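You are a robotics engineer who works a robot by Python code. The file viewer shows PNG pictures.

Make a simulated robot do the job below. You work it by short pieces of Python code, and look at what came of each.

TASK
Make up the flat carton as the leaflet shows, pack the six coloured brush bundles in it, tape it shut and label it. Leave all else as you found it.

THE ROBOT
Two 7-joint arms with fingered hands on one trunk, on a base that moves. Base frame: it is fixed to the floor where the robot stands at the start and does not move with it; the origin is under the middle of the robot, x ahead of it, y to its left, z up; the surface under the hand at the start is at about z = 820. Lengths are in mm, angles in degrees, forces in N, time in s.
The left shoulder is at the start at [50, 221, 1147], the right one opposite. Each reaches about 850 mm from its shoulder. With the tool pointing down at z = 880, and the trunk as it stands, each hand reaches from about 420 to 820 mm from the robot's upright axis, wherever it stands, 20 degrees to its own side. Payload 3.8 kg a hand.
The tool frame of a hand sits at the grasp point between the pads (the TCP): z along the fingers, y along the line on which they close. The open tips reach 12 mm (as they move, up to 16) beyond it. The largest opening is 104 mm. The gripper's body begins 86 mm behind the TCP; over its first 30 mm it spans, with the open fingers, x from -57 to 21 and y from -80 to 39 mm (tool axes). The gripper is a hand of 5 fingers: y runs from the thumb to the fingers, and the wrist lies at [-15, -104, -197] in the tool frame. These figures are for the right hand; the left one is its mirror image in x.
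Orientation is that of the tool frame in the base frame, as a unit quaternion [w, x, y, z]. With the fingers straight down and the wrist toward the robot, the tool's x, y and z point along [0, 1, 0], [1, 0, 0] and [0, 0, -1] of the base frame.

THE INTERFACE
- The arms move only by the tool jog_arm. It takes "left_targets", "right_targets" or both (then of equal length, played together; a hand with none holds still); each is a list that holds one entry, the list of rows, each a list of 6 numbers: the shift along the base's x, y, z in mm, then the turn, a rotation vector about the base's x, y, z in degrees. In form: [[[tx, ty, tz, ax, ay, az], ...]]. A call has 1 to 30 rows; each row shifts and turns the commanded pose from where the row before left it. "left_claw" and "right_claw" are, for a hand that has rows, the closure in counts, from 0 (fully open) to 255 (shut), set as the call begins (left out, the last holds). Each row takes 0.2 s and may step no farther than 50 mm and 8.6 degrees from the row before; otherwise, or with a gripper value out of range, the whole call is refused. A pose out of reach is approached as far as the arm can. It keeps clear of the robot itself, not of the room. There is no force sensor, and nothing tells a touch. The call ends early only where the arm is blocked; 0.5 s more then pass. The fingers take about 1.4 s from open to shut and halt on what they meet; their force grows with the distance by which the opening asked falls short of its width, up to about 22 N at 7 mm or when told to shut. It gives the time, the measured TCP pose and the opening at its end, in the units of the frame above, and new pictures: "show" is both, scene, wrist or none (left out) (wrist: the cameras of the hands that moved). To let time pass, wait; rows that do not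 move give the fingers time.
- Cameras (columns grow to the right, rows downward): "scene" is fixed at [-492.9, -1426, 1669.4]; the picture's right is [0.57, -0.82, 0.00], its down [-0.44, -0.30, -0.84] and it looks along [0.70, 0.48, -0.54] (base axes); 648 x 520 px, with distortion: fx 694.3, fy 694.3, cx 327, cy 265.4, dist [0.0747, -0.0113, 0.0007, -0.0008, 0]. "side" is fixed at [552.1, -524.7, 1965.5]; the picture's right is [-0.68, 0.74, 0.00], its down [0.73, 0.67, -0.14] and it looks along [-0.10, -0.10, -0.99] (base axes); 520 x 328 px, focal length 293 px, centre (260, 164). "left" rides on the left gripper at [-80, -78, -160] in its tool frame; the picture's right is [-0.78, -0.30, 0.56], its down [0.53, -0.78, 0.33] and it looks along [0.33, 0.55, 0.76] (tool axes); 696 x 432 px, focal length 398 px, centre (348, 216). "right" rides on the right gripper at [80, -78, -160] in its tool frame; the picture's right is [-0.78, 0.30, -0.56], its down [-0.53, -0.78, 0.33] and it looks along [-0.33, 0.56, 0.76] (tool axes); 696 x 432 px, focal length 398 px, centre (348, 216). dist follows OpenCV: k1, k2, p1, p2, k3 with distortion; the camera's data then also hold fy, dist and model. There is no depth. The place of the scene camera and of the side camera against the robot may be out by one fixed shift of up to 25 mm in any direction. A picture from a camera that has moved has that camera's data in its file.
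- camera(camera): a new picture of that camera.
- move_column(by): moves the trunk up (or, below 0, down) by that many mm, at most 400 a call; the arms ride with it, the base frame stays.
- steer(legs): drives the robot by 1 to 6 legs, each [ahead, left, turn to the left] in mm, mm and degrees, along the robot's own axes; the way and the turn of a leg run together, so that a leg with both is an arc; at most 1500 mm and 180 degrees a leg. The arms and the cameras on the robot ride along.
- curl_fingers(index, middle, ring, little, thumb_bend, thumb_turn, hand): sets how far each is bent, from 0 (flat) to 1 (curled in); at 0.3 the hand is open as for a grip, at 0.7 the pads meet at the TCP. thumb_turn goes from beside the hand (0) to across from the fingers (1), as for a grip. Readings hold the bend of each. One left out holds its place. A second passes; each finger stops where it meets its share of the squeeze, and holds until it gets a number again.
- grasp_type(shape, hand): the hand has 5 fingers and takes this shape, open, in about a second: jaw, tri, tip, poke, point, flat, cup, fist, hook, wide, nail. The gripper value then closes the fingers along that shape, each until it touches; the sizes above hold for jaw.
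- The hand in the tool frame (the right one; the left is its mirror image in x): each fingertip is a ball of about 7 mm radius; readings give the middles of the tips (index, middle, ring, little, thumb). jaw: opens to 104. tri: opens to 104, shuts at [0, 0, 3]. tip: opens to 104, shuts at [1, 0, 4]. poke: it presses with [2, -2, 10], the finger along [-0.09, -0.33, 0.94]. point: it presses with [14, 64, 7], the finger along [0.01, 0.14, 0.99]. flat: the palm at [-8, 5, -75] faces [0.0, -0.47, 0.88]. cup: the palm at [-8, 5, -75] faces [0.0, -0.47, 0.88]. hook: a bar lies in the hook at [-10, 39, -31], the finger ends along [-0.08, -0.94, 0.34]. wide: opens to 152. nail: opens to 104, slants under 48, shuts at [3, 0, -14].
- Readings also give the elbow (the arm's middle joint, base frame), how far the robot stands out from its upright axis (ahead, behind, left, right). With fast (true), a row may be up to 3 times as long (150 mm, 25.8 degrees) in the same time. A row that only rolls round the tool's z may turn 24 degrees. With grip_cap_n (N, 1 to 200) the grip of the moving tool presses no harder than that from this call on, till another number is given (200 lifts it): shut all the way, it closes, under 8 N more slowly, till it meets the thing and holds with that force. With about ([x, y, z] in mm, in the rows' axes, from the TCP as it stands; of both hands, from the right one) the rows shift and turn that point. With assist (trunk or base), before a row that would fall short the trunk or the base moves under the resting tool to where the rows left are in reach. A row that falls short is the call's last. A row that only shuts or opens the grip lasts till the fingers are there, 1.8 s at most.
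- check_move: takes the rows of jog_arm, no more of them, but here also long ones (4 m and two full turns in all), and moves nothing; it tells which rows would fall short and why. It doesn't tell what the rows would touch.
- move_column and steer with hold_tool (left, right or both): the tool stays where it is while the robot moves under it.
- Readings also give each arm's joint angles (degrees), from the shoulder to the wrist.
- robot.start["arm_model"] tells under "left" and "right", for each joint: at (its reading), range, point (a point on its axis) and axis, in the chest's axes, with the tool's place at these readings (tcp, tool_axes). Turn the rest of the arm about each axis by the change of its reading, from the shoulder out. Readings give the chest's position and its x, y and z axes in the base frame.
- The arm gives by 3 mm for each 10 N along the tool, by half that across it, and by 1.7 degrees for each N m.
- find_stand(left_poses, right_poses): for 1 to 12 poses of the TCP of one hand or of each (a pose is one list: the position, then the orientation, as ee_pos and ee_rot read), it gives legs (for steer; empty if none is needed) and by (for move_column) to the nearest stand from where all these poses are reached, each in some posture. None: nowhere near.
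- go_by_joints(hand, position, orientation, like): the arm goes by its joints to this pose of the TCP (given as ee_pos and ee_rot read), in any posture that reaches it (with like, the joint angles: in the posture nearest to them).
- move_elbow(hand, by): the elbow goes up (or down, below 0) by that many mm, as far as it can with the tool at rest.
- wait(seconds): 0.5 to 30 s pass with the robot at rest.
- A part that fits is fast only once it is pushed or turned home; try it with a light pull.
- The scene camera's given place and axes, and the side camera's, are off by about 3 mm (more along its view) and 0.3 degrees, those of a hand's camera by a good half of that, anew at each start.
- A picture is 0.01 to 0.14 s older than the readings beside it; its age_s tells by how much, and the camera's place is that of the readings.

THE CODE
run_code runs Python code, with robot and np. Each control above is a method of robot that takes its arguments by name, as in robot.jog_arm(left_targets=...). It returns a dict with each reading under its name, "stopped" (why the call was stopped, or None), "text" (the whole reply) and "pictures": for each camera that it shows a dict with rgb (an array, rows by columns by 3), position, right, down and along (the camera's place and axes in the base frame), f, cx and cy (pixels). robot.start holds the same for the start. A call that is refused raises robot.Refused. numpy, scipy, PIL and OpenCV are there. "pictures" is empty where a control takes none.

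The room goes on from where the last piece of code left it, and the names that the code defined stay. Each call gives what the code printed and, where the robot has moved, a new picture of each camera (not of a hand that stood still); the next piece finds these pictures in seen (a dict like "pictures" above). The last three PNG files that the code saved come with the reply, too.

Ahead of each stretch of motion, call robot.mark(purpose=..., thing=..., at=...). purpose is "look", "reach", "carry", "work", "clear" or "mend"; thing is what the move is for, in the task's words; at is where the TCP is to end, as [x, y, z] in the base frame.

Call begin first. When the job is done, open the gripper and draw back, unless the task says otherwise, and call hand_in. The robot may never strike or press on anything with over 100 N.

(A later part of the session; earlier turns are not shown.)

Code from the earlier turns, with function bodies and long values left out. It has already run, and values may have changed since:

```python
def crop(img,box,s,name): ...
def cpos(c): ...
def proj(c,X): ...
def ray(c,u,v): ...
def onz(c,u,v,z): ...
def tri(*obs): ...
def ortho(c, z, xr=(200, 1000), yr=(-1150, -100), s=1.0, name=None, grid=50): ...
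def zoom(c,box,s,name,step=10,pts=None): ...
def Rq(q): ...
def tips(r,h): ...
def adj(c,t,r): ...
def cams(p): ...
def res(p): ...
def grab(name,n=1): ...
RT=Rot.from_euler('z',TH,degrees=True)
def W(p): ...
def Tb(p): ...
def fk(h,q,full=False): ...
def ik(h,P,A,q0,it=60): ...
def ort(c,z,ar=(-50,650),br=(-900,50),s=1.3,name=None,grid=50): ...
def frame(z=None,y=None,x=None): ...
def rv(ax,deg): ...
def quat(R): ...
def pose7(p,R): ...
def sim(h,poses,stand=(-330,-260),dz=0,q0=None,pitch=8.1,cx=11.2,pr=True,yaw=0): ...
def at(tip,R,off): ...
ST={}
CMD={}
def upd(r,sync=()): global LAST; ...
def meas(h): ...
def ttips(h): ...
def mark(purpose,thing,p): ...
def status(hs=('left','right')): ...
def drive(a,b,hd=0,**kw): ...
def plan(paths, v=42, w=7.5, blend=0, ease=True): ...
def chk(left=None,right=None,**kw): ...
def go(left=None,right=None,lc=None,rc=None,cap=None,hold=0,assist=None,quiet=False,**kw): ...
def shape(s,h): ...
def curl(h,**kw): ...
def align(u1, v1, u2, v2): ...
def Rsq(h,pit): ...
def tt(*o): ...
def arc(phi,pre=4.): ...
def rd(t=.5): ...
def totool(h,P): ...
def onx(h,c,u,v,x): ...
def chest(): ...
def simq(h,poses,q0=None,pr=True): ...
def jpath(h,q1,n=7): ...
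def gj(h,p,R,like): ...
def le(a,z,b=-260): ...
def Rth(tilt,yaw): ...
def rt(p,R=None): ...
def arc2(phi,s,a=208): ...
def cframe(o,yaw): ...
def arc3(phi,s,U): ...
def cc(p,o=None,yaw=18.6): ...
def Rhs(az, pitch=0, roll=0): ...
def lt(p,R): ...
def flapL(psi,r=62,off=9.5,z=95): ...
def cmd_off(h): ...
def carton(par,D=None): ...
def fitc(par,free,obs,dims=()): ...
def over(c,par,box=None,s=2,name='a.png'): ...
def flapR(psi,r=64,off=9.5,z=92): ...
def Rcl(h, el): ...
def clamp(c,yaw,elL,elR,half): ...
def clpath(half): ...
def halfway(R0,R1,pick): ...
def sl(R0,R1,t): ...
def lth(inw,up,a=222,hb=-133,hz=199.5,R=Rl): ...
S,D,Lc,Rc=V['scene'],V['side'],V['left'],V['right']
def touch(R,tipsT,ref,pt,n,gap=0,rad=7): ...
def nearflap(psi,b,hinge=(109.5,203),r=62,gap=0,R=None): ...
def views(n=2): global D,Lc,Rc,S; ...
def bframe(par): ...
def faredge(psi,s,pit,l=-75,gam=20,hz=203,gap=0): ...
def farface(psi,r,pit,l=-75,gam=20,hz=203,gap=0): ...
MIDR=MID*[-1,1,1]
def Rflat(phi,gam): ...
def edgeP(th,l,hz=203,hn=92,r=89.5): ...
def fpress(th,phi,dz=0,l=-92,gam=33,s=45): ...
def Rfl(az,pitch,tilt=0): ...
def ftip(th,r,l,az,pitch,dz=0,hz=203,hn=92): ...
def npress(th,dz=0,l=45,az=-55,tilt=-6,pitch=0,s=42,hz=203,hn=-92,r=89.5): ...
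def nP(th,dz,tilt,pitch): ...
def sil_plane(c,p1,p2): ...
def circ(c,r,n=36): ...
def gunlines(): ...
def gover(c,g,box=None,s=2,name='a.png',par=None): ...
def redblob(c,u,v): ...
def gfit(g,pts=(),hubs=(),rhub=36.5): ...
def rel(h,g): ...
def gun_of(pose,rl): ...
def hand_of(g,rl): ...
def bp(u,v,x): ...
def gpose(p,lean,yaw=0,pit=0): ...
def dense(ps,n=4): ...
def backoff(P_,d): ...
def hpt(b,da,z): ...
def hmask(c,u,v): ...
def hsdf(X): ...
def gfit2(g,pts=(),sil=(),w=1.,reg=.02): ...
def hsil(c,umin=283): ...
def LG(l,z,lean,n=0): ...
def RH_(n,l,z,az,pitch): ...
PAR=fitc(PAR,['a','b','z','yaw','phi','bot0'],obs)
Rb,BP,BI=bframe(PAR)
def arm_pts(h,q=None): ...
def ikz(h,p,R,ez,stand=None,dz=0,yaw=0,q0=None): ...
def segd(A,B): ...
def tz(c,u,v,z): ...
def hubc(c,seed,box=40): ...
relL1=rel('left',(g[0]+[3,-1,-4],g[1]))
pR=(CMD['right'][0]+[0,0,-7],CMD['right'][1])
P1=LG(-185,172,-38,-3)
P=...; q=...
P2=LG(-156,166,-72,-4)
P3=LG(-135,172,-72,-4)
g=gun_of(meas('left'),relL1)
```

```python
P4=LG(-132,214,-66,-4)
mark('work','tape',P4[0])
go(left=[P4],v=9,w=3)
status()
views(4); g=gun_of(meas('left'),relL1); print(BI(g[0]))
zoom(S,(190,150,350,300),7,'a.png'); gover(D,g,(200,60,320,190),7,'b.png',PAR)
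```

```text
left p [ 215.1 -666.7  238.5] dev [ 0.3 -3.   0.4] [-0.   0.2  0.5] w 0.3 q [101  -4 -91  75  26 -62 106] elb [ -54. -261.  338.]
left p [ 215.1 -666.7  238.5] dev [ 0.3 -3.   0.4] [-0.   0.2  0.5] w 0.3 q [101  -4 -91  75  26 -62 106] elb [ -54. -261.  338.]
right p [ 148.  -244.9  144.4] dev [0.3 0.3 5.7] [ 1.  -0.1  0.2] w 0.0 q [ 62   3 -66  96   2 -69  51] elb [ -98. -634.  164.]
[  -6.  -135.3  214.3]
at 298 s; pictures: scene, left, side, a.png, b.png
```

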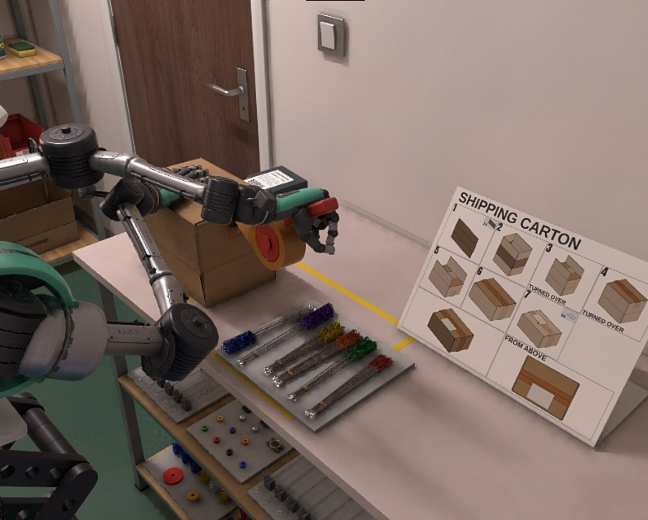

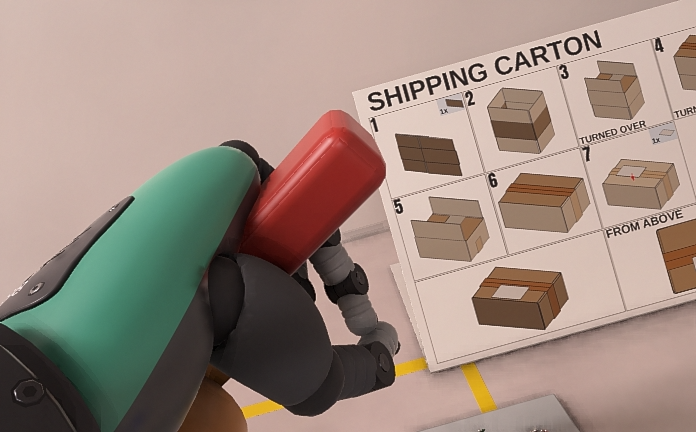

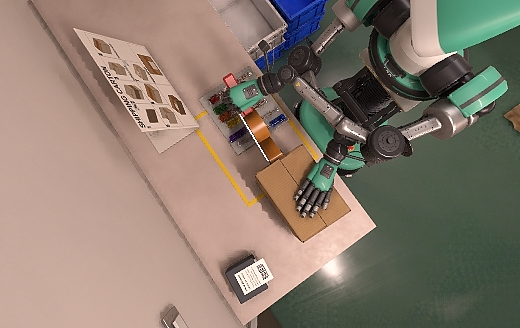

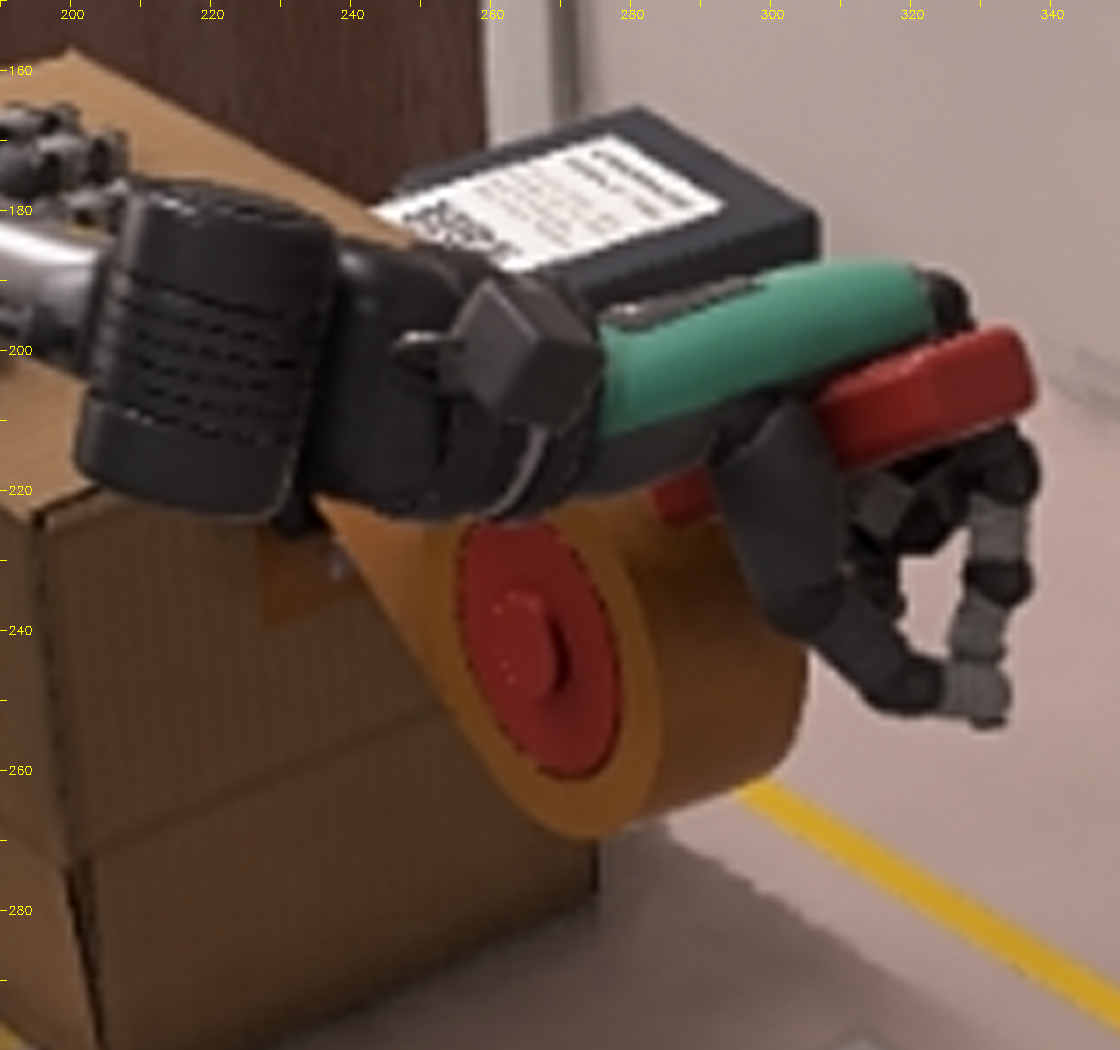

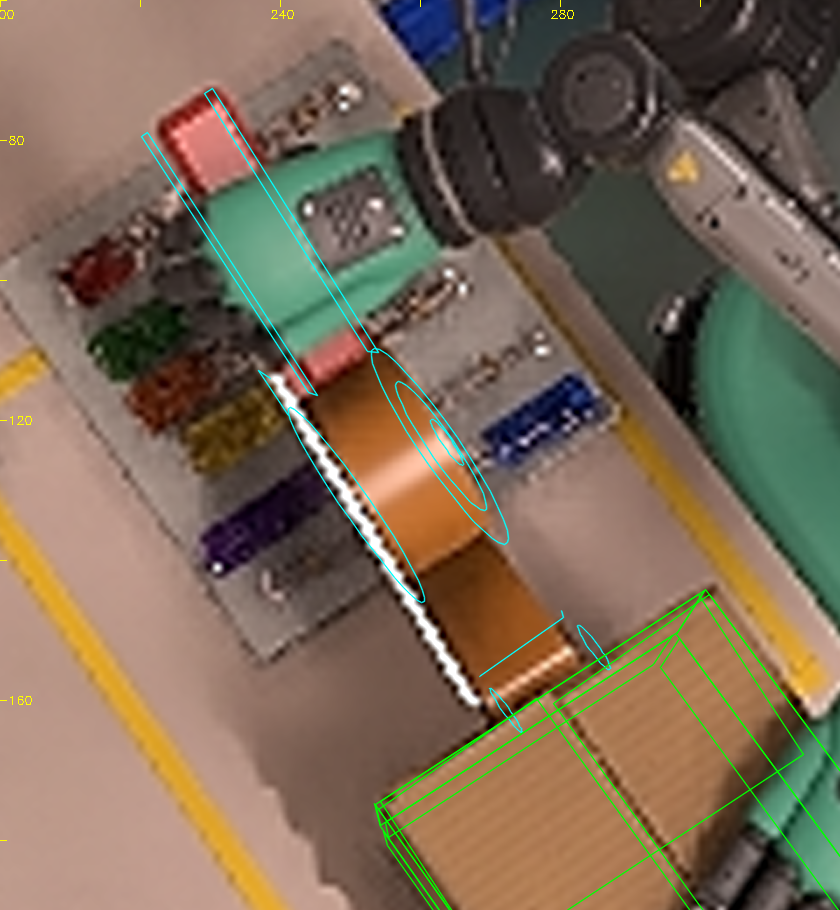

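```python
def onpl(c,u,v,p0,nrm):
    o=Tb(cpos(c)); d=RT.inv().apply(ray(c,u,v)); return o+d*((np.array(p0)-o)@nrm)/(d@nrm)
wn=rv('z',-2).apply([0,1,0])
for uv in[(227.5,239.8),(226.6,227),(194.5,225.5),(199,274)]: print(uv,BI(onpl(S,*uv,BP(0,-134.5,150),wn)))
ct=hubc(S,(268,245)); ct=ct[ct[:,1]>227]
g3=gfit(g,pts=[('roller',S,230.5,221.5),('hend',S,332.0,204.5),('hend',D,227.5,77.5),('roller',D,282.0,154.0)],hubs=[(S,ct)],rhub=35.4)
print(BI(g3[0]),g3[0]-g[0],np.degrees((g3[1]*g[1].inv()).as_rotvec()))
GP=np.array([-24,-233,0.])
print('grip shift',g[1].inv().apply(g3[0]+g3[1].apply(GP)-g[0]-g[1].apply(GP)))
gover(S,g3,(190,150,350,300),7,'a.png',PAR); gover(D,g3,(200,60,320,190),7,'b.png',PAR)
```

```text
(227.5, 239.8) [ -29.  -133.4  143.2]
(226.6, 227) [ -28.6 -133.4  172.2]
(194.5, 225.5) [ -98.4 -130.7  200.8]
(199, 274) [-100.7 -130.6   92.1]
rms 1.36
[   1.9 -141.2  185. ] [  8.   -5.8 -29.3] [-7.2  1.5 -2.8]
grip shift [0.3 5.5 0.4]
at 298 s; pictures: a.png, b.png
```

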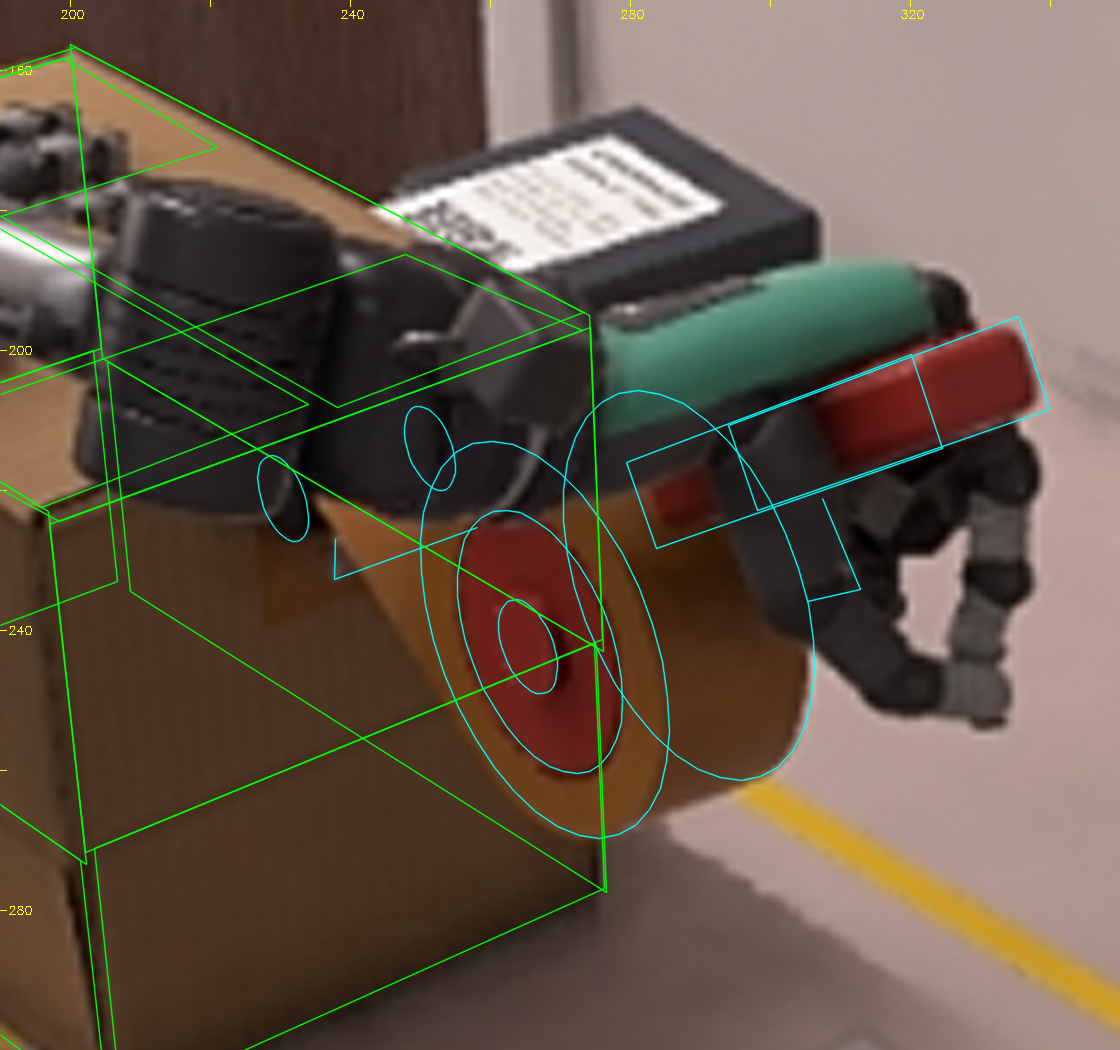

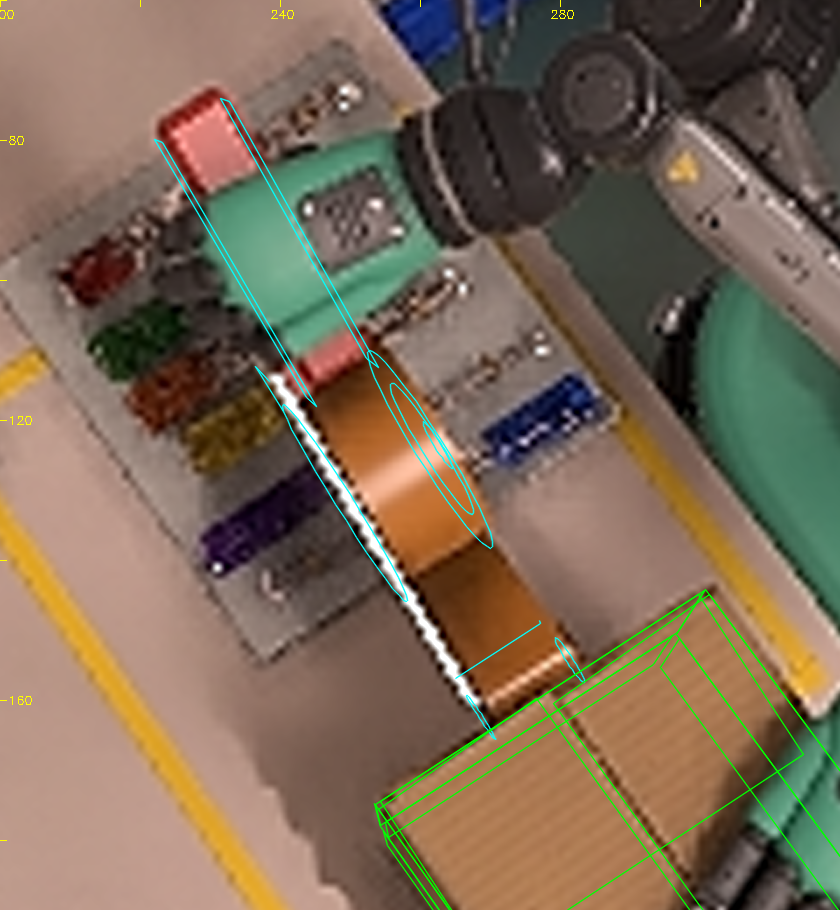

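```python
def GG(l,z,psi,dl,n=-4):
    u=lambda a: np.array([np.sin(np.radians(a)),np.cos(np.radians(a))])
    q=np.array([l,z])+234.2*(u(psi)-u(psi-dl))
    return LG(q[0],q[1],psi-dl+5.9,n)
print(GG(-146.5,183,-63.8,8.1)[0],CMD['left'][0])
K=np.array([(-146.5,186,-62,8.1),(-146.5,196,-45,8),(-146.5,203,-25,8),(-145.3,208.5,-5,8),(-142,213,16,7.5),(-137,215.5,27,7),(-120,217,28,6),(-80,217.5,28,6),(-42,217.5,27,6)])
def dens(K,k=2):
    t=np.linspace(0,len(K)-1,(len(K)-1)*k+1); return np.array([np.interp(t,np.arange(len(K)),K[:,i]) for i in range(K.shape[1])]).T
path=[GG(*x) for x in dens(K,3)]
chk(left=path,v=28,w=5.5)
_=simq('left',path[::3])
```

```text
[ 214.8 -665.7  237.7] [ 214.8 -663.6  238.1]
22 rows: every row is in reach
left fingertips at the last pose, as now bent (base frame): [[449.0, -427.0, 1284.0], [447.0, -394.0, 1251.0], [442.0, -401.0, 1237.0], [450.0, -434.0, 1247.0], [444.0, -437.0, 1291.0]]
l [ 215. -664.  248.] q [ 92  -3 -79  77  18 -65  98] err 0 0 elb [ -54. -255.  299.] wr [  38. -568.  346.]
l [ 215. -635.  327.] q [ 89   4 -69  87  16 -63 105] err 0 0 elb [ -51. -215.  289.] wr [  38. -515.  393.]
l [ 214. -577.  400.] q [ 77   9 -52  97  12 -59 108] err 0 0 elb [ -63. -185.  240.] wr [  37. -442.  420.]
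l [ 214. -499.  448.] q [ 64   9 -34 106  11 -54 109] err 0 0 elb [ -89. -177.  181.] wr [  37. -365.  420.]
l [ 214. -404.  466.] q [ 50   7 -18 113  14 -45 111] err 0 0 elb [-128. -182.  127.] wr [  37. -290.  391.]
l [ 214. -351.  462.] q [ 43   5 -10 115  18 -39 113] err 0 0 elb [-152. -189.  103.] wr [  37. -254.  366.]
l [ 213. -329.  463.] q [ 42   6  -7 116  21 -38 112] err 0 0 elb [-155. -183.  101.] wr [  36. -235.  364.]
l [ 213. -289.  464.] q [ 42  10  -3 116  30 -39 108] err 0 0 elb [-159. -160.  102.] wr [  36. -195.  364.]
l [ 213. -255.  465.] q [ 41  14   1 115  38 -39 104] err 0 0 elb [-163. -136.  105.] wr [  36. -160.  367.]
at 298 s; pictures: scene, side
```

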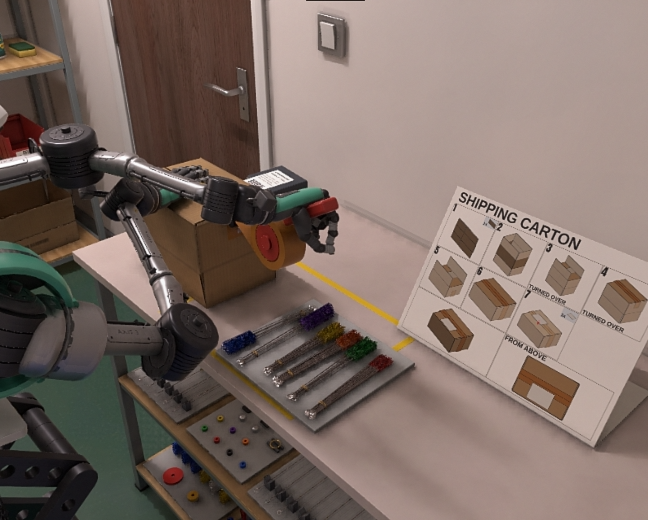

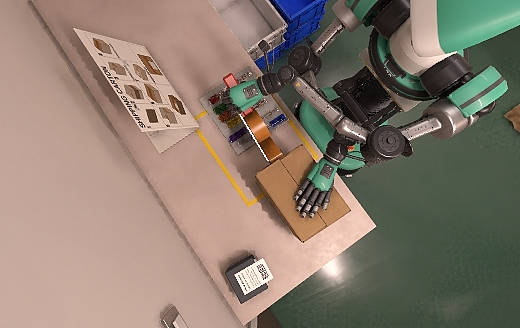

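```python
path=[GG(*x) for x in dens(np.vstack([K[:7],[(-105,217.5,28,6)]]),3)]
mark('work','tape',path[-1][0])
go(left=path,v=26,w=5)
status()
views(4); g=gun_of(meas('left'),relL1); print(BI(g[0]))
gover(S,g,(150,70,330,260),5.5,'a.png'); zoom(D,(240,110,370,250),7,'b.png')
```

```text
left p [ 214.  -314.9  463.2] dev [ 0.6 -1.3 -0.8] [0.6 0.4 0.1] w 0.3 q [ 48  30 -20 115  12 -32 145] elb [-157.  -70.  148.]
left p [ 214.  -314.9  463.2] dev [ 0.6 -1.3 -0.8] [0.6 0.4 0.1] w 0.3 q [ 48  30 -20 115  12 -32 145] elb [-157.  -70.  148.]
right p [ 147.6 -243.8  143.2] dev [-0.1  1.3  4.5] [ 0.8 -0.   0.1] w 96.3 q [ 62   3 -66  96   2 -69  51] elb [-103. -637.  165.]
[ -5.1 -81.6 206.2]
at 303 s; pictures: scene, right, left, side, a.png, b.png
```

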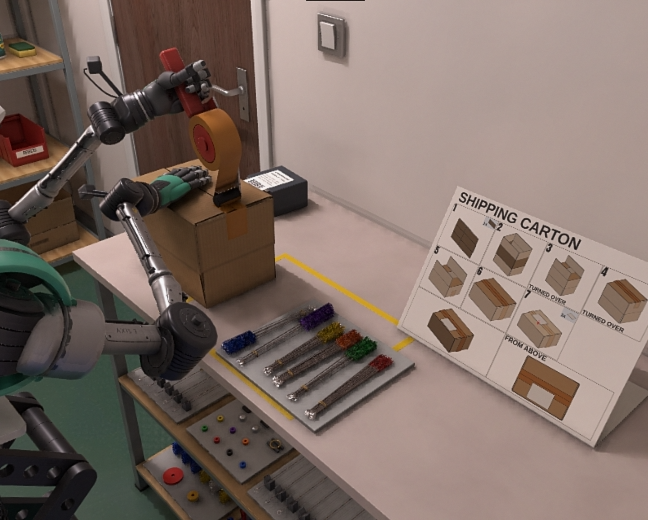

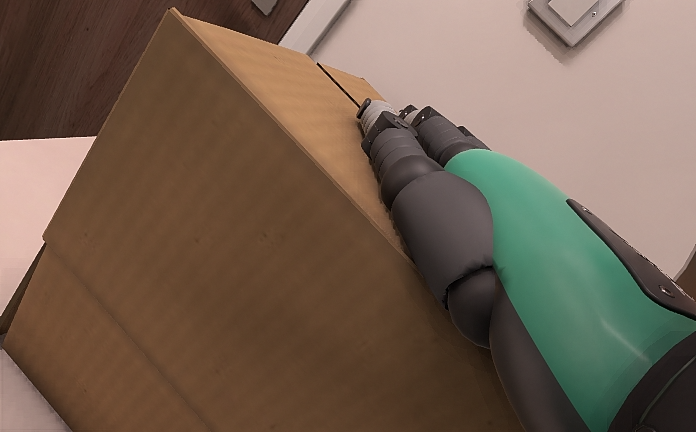

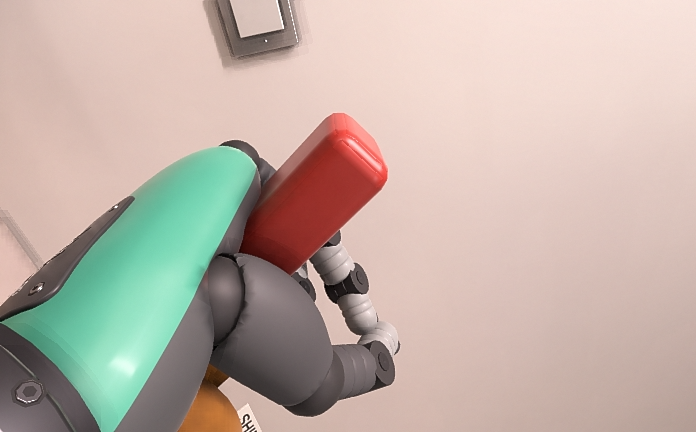

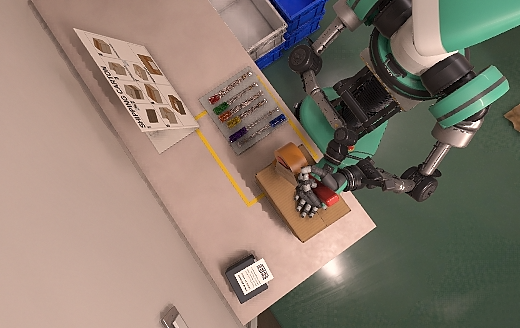

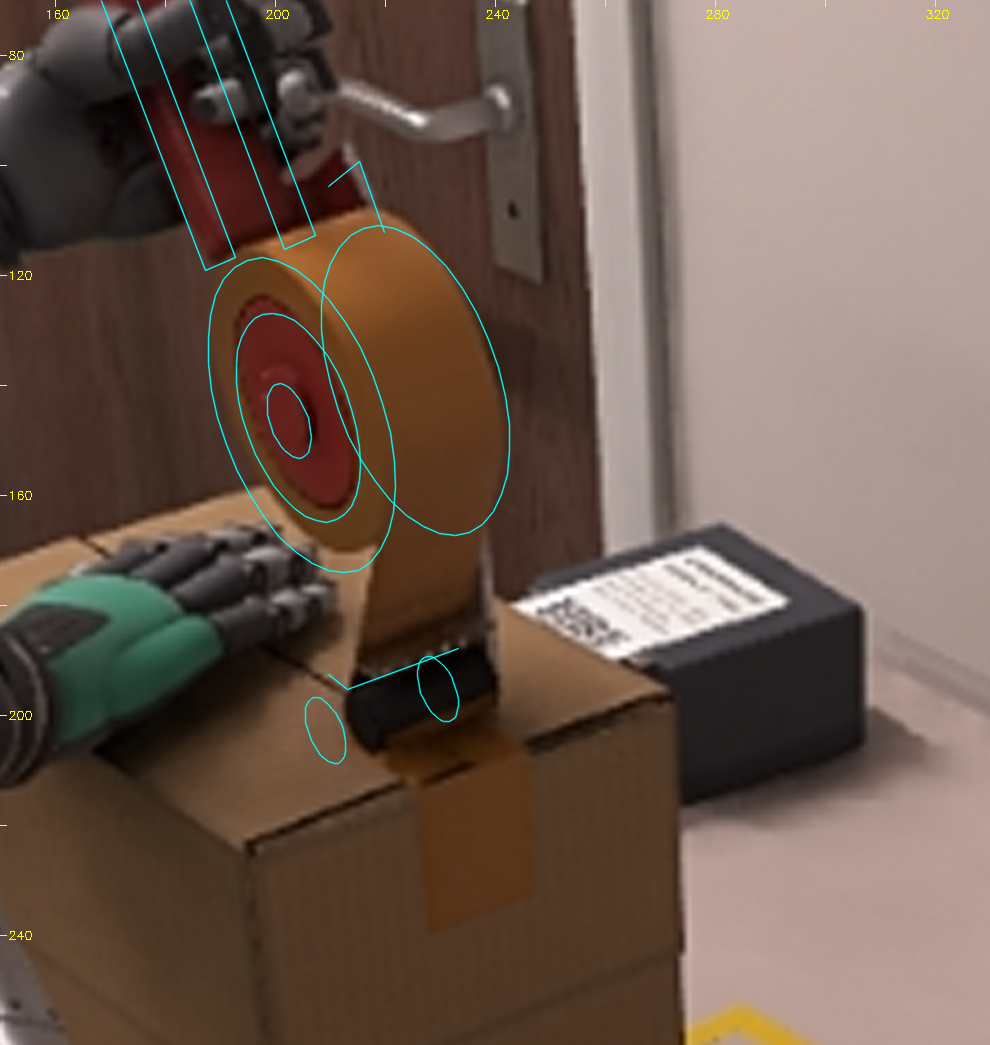

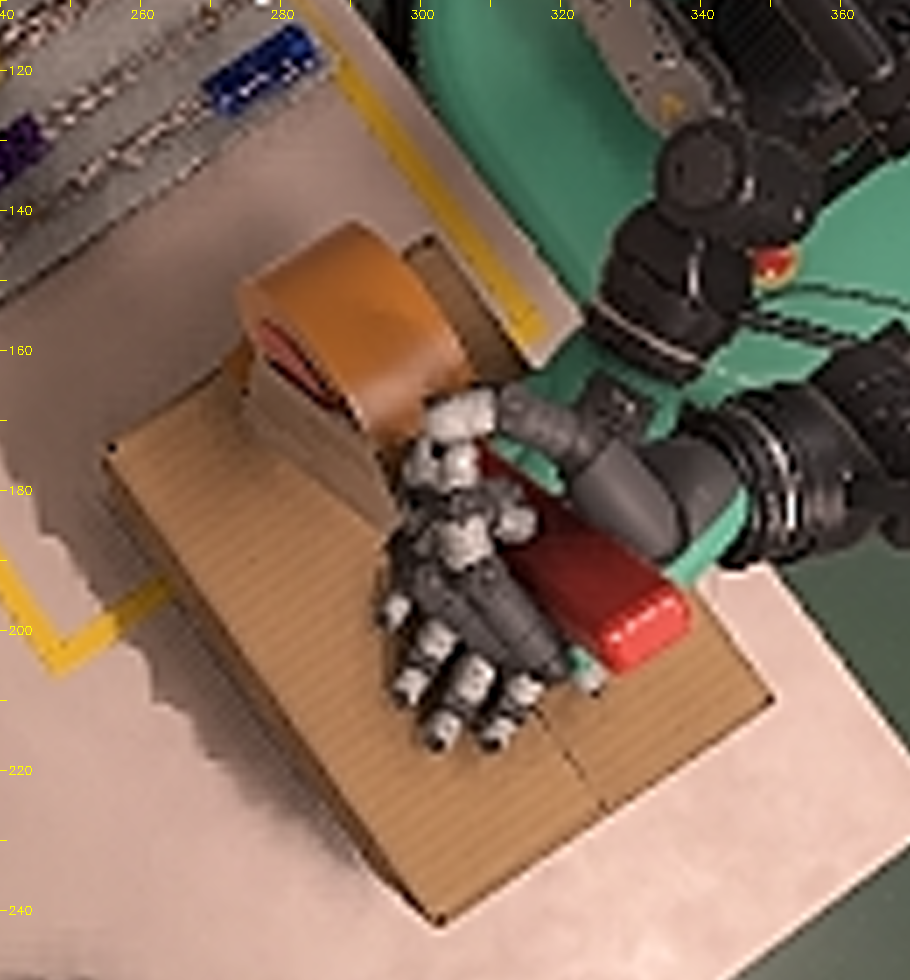

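```python
print(np.round(BI(ttips('right'))))
pc_,Rc0=CMD['right']; print('cmd mid',BI(pc_+Rc0.apply(MIDR)))
pathL=[GG(*x) for x in dens(np.array([(-105,217.5,28,6),(-75,217.5,24,6),(-42,217.5,19,6)]),2)][1:]
chk(left=pathL,v=20,w=4)
sh=Rb.apply([-90,-35,0])
pathR=[(pc_+[0,0,16],Rc0),(pc_+sh+[0,0,16],Rc0),(pc_+sh+[0,0,0],Rc0)]
chk(left=[pathL[-1]]*3,right=pathR)
print(np.round(BI(ttips('right')+sh)))
```

```text
[[ 21.  72. 209.]
 [ 40.  58. 212.]
 [ 41.  33. 212.]
 [ 28.   3. 212.]
 [-29.  75. 212.]]
cmd mid [ 41.   56.7 207.1]
4 rows: every row is in reach
left fingertips at the last pose, as now bent (base frame): [[443.0, -461.0, 1290.0], [441.0, -424.0, 1262.0], [435.0, -430.0, 1247.0], [444.0, -463.0, 1252.0], [436.0, -472.0, 1295.0]]
5 rows: every row is in reach
left fingertips at the last pose, as now bent (base frame): [[442.0, -461.0, 1290.0], [441.0, -424.0, 1261.0], [435.0, -430.0, 1247.0], [444.0, -463.0, 1252.0], [436.0, -472.0, 1295.0]]
right fingertips at the last pose, as now bent (base frame): [[382.0, -394.0, 1022.0], [398.0, -411.0, 1025.0], [394.0, -436.0, 1025.0], [375.0, -463.0, 1026.0], [334.0, -379.0, 1024.0]]
[[ -69.   37.  209.]
 [ -50.   23.  212.]
 [ -49.   -2.  212.]
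 [ -62.  -32.  212.]
 [-119.   40.  212.]]
at 303 s; pictures: scene, side
```

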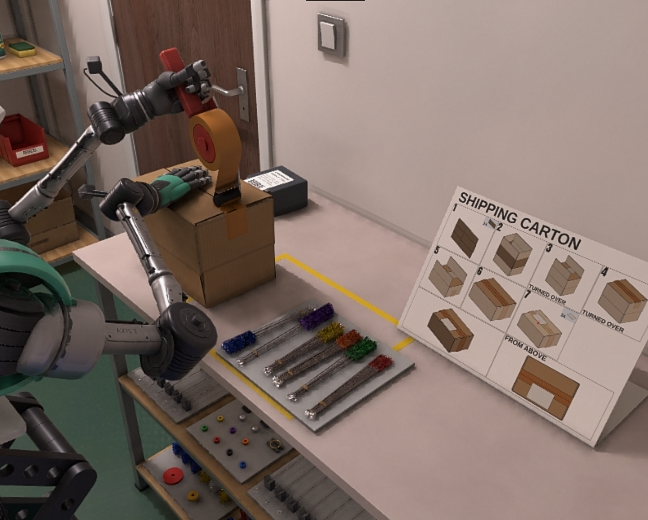

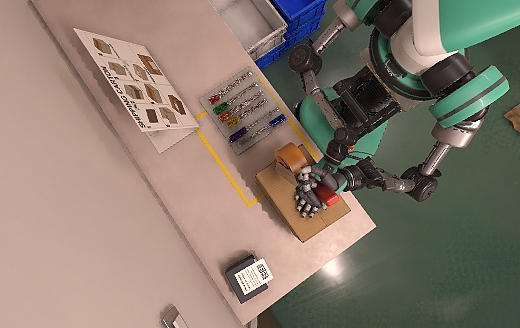

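```python
pathL=[GG(*x) for x in dens(np.array([(-105,217.5,28,6),(-80,217.5,24,6),(-52,217.5,19,6)]),2)][1:]
mark('work','tape',pathL[-1][0])
go(left=pathL,v=20,w=4)
sh=Rb.apply([-90,-12,0])
pathR=[(pc_+[0,0,16],Rc0),(pc_+sh+[0,0,16],Rc0),(pc_+sh+[0,0,-1],Rc0)]
mark('work','carton',pathR[-1][0])
go(right=pathR,v=30,blend=.4)
status(); print(np.round(BI(ttips('right'))))
views(4); g=gun_of(meas('left'),relL1); print(BI(g[0]))
gover(S,g,(120,70,300,260),5.5,'a.png',PAR); zoom(D,(240,110,370,250),7,'b.png')
```

```text
left p [ 213.2 -301.8  472.5] dev [-0.1 -1.8  1.6] [ 0.9  0.2 -0.1] w 0.3 q [ 54  41 -24 114  22 -32 140] elb [-161.  -24.  187.]
right p [  58.1 -257.5  141.2] dev [ 0.3 -0.   3.5] [ 0.3 -0.5 -0.2] w 0.0 q [ 57   6 -72 114  -4 -82  56] elb [-117. -653.  138.]
left p [ 214.2 -301.3  471.4] dev [ 0.9 -1.3  0.5] [ 0.9  0.2 -0.1] w 0.3 q [ 54  42 -24 114  22 -32 140] elb [-163.  -23.  189.]
right p [  58.1 -257.5  141.2] dev [ 0.3 -0.   3.5] [ 0.3 -0.5 -0.2] w 0.0 q [ 57   6 -72 114  -4 -82  56] elb [-117. -653.  138.]
[[ -68.   59.  211.]
 [ -49.   44.  211.]
 [ -48.   20.  212.]
 [ -63.  -11.  210.]
 [-122.   66.  209.]]
[ -4.1 -25.6 211.3]
at 307 s; pictures: scene, right, left, side, a.png, b.png
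```

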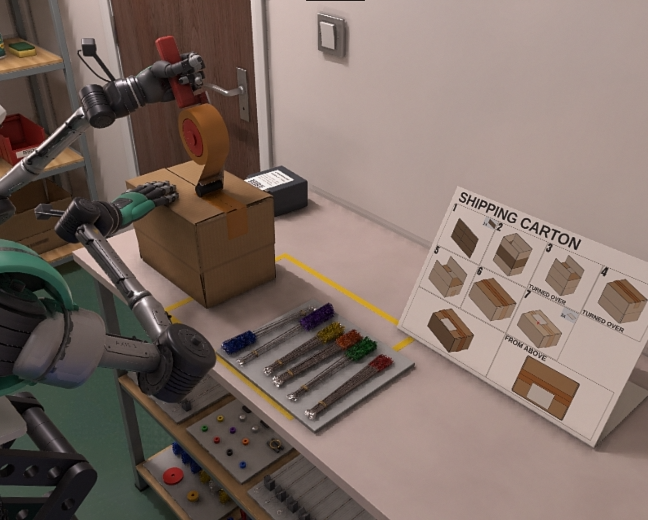

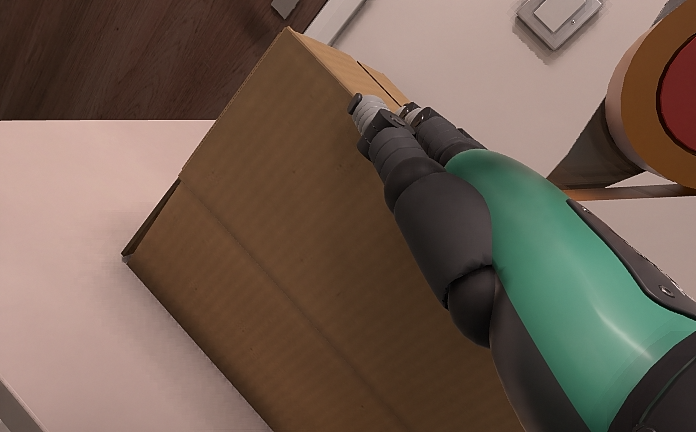

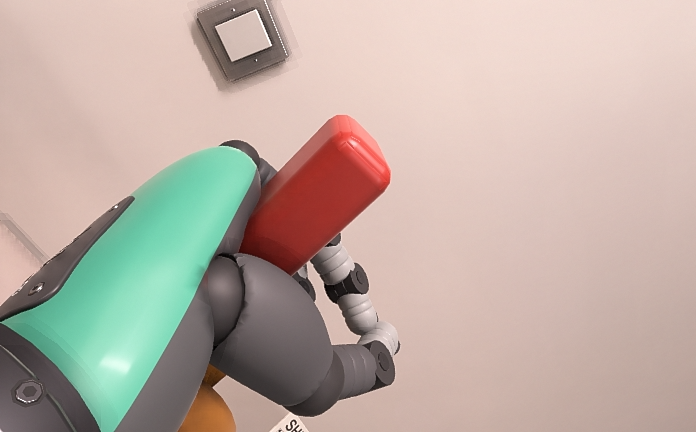

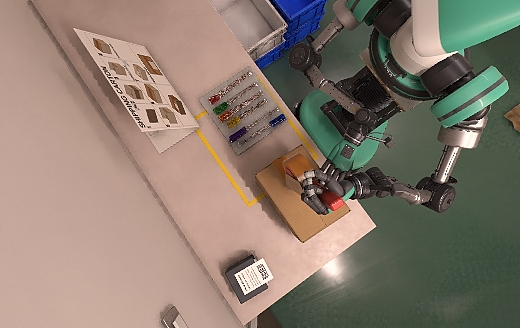

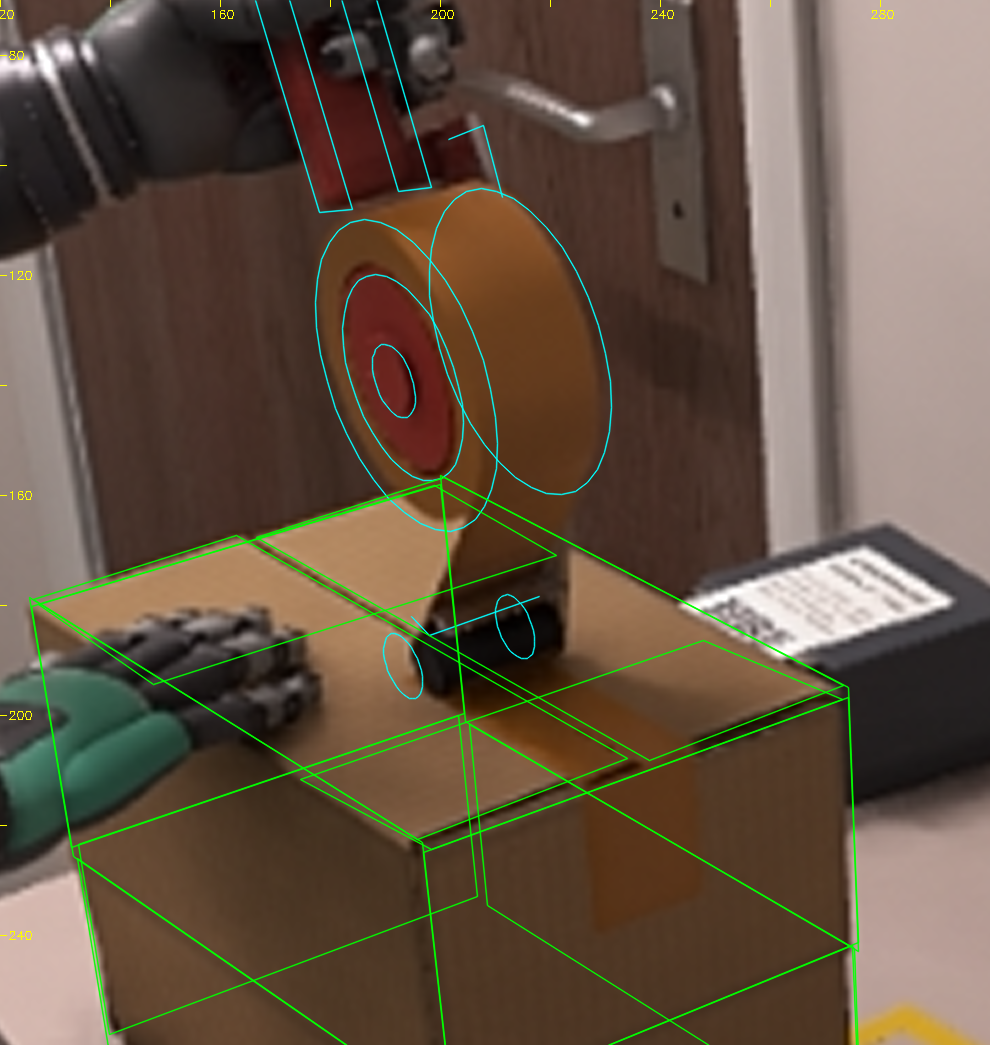

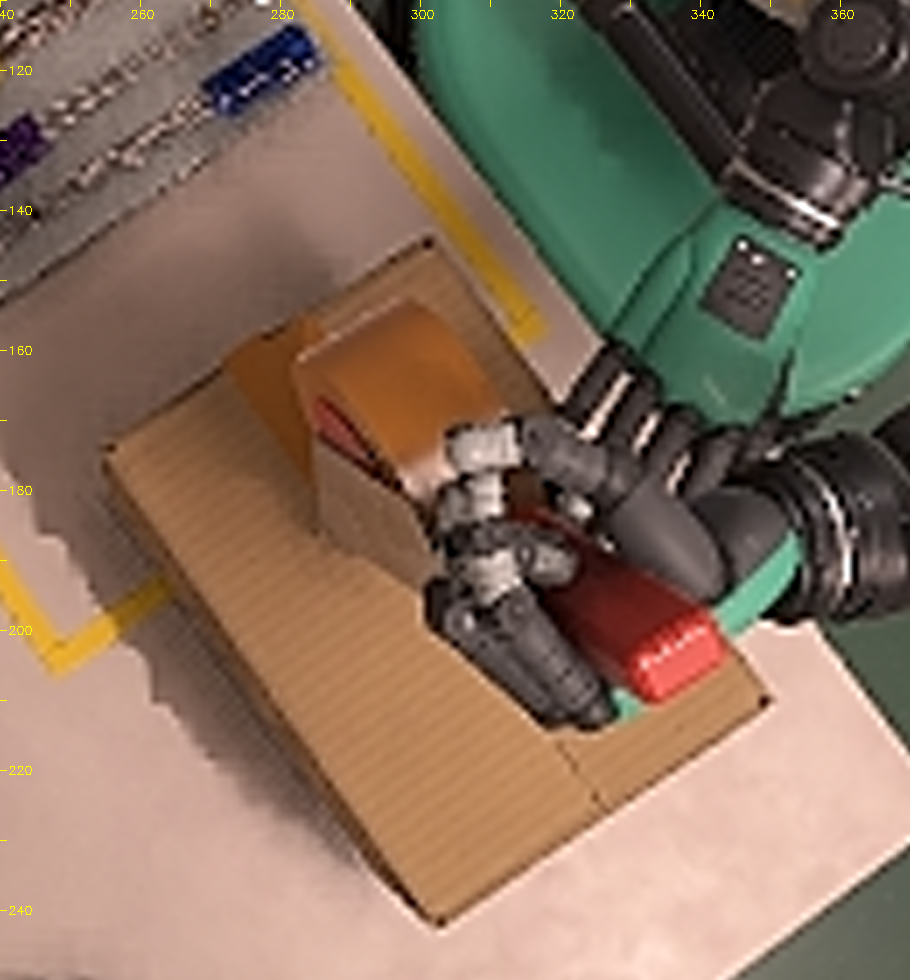

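```python
def GG(l,z,psi,dl,ax=0,n=-3):
    u=lambda a: np.array([np.sin(np.radians(a)),np.cos(np.radians(a))])
    q=np.array([l,z])+234.2*(u(psi)-u(psi-dl))-ax*u(psi)
    return LG(q[0],q[1],psi-dl+5.9,n)
K2=np.array([(-48,217,19,6,0),(0,216,25,6,0),(100,216,27,6,0),(130,216,45,5.5,0),(139.3,214.8,72,4.7,0),(143.6,211.5,97,4.5,0),(146,206.7,110,4,1),(146.5,195,110,3.5,3),(146.5,170,103,1.5,4),(146.5,138,95,0,5)])
path=[GG(*x) for x in dens(K2,3)][1:]
chk(left=path,v=30,w=5.5)
for x in K2:
    p,R=GG(*x); print(x[:3],p.round(),'wrist',(p+R.apply([15,-104,-197])).round(),'cam',(p+R.apply([-80,-78,-160])).round())
```

```text
26 rows: every row is in reach
left fingertips at the last pose, as now bent (base frame): [[530.0, -56.0, 992.0], [516.0, -77.0, 952.0], [509.0, -91.0, 956.0], [524.0, -93.0, 988.0], [527.0, -52.0, 1004.0]]
[-48. 217.  19.] [ 214. -296.  470.] wrist [  38. -188.  387.] cam [  63. -174.  488.]
[  0. 216.  25.] [ 214. -222.  465.] wrist [  38. -123.  371.] cam [ 63. -98. 470.]
[100. 216.  27.] [ 214. -113.  464.] wrist [ 37. -18. 365.] cam [ 63.  11. 463.]
[130. 216.  45.] [213.  -9. 433.] wrist [ 37.  50. 310.] cam [ 62. 108. 394.]
[139.3 214.8  72. ] [213.  85. 348.] wrist [ 37.  80. 211.] cam [ 62. 170. 258.]
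[143.6 211.5  97. ] [213. 126. 240.] wrist [ 37.  62. 117.] cam [ 62. 164. 122.]
[146.  206.7 110. ] [213. 127. 177.] wrist [37. 37. 73.] cam [ 62. 137.  53.]
[146.5 195.  110. ] [213. 126. 166.] wrist [37. 35. 62.] cam [ 62. 135.  42.]
[146.5 170.  103. ] [213. 129. 171.] wrist [37. 47. 60.] cam [ 62. 149.  48.]
[146.5 138.   95. ] [213. 127. 174.] wrist [37. 58. 54.] cam [ 62. 160.  54.]
at 307 s; pictures: scene, side
```

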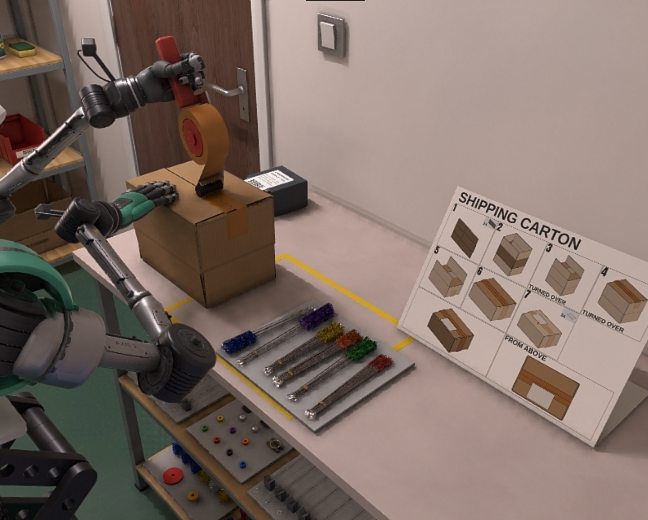

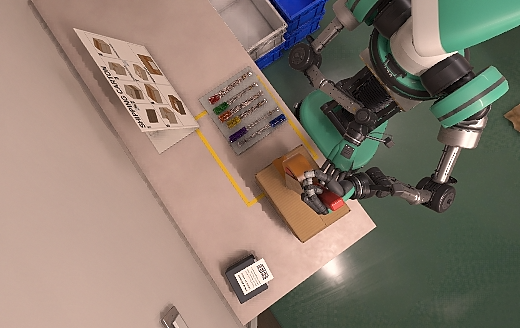

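```python
path=[GG(*x) for x in dens(K2[:3],2)][1:]
mark('work','tape',path[-1][0])
pR=(CMD['right'][0]+[0,0,-2],CMD['right'][1])
go(left=path,right=[pR]*len(path),v=22,w=4)
print(np.round(BI(ttips('right'))))
views(4); g=gun_of(meas('left'),relL1); print(BI(g[0]))
gover(S,g,(100,50,280,240),5.5,'a.png',PAR); zoom(D,(240,130,380,270),7,'b.png'); gover(Rc,g,(200,0,696,300),2.4,'c.png',PAR)
```

```text
left p [ 213.5 -113.8  466.9] dev [ 0.  -0.8  3.3] [0.6 0.4 0. ] w 0.3 q [ 44  73 -21 104  54  -1 138] elb [-266.   68.  268.]
right p [  59.7 -257.1  139.9] dev [2.  0.5 4.2] [ 0.8 -1.  -0. ] w 0.0 q [ 57   7 -72 114  -5 -81  56] elb [-118. -655.  139.]
[[ -69.   61.  208.]
 [ -49.   45.  209.]
 [ -48.   20.  211.]
 [ -60.  -10.  211.]
 [-121.   66.  208.]]
[ -4.6 124.1 209.2]
at 309 s; pictures: scene, left, side, a.png, b.png, c.png
```

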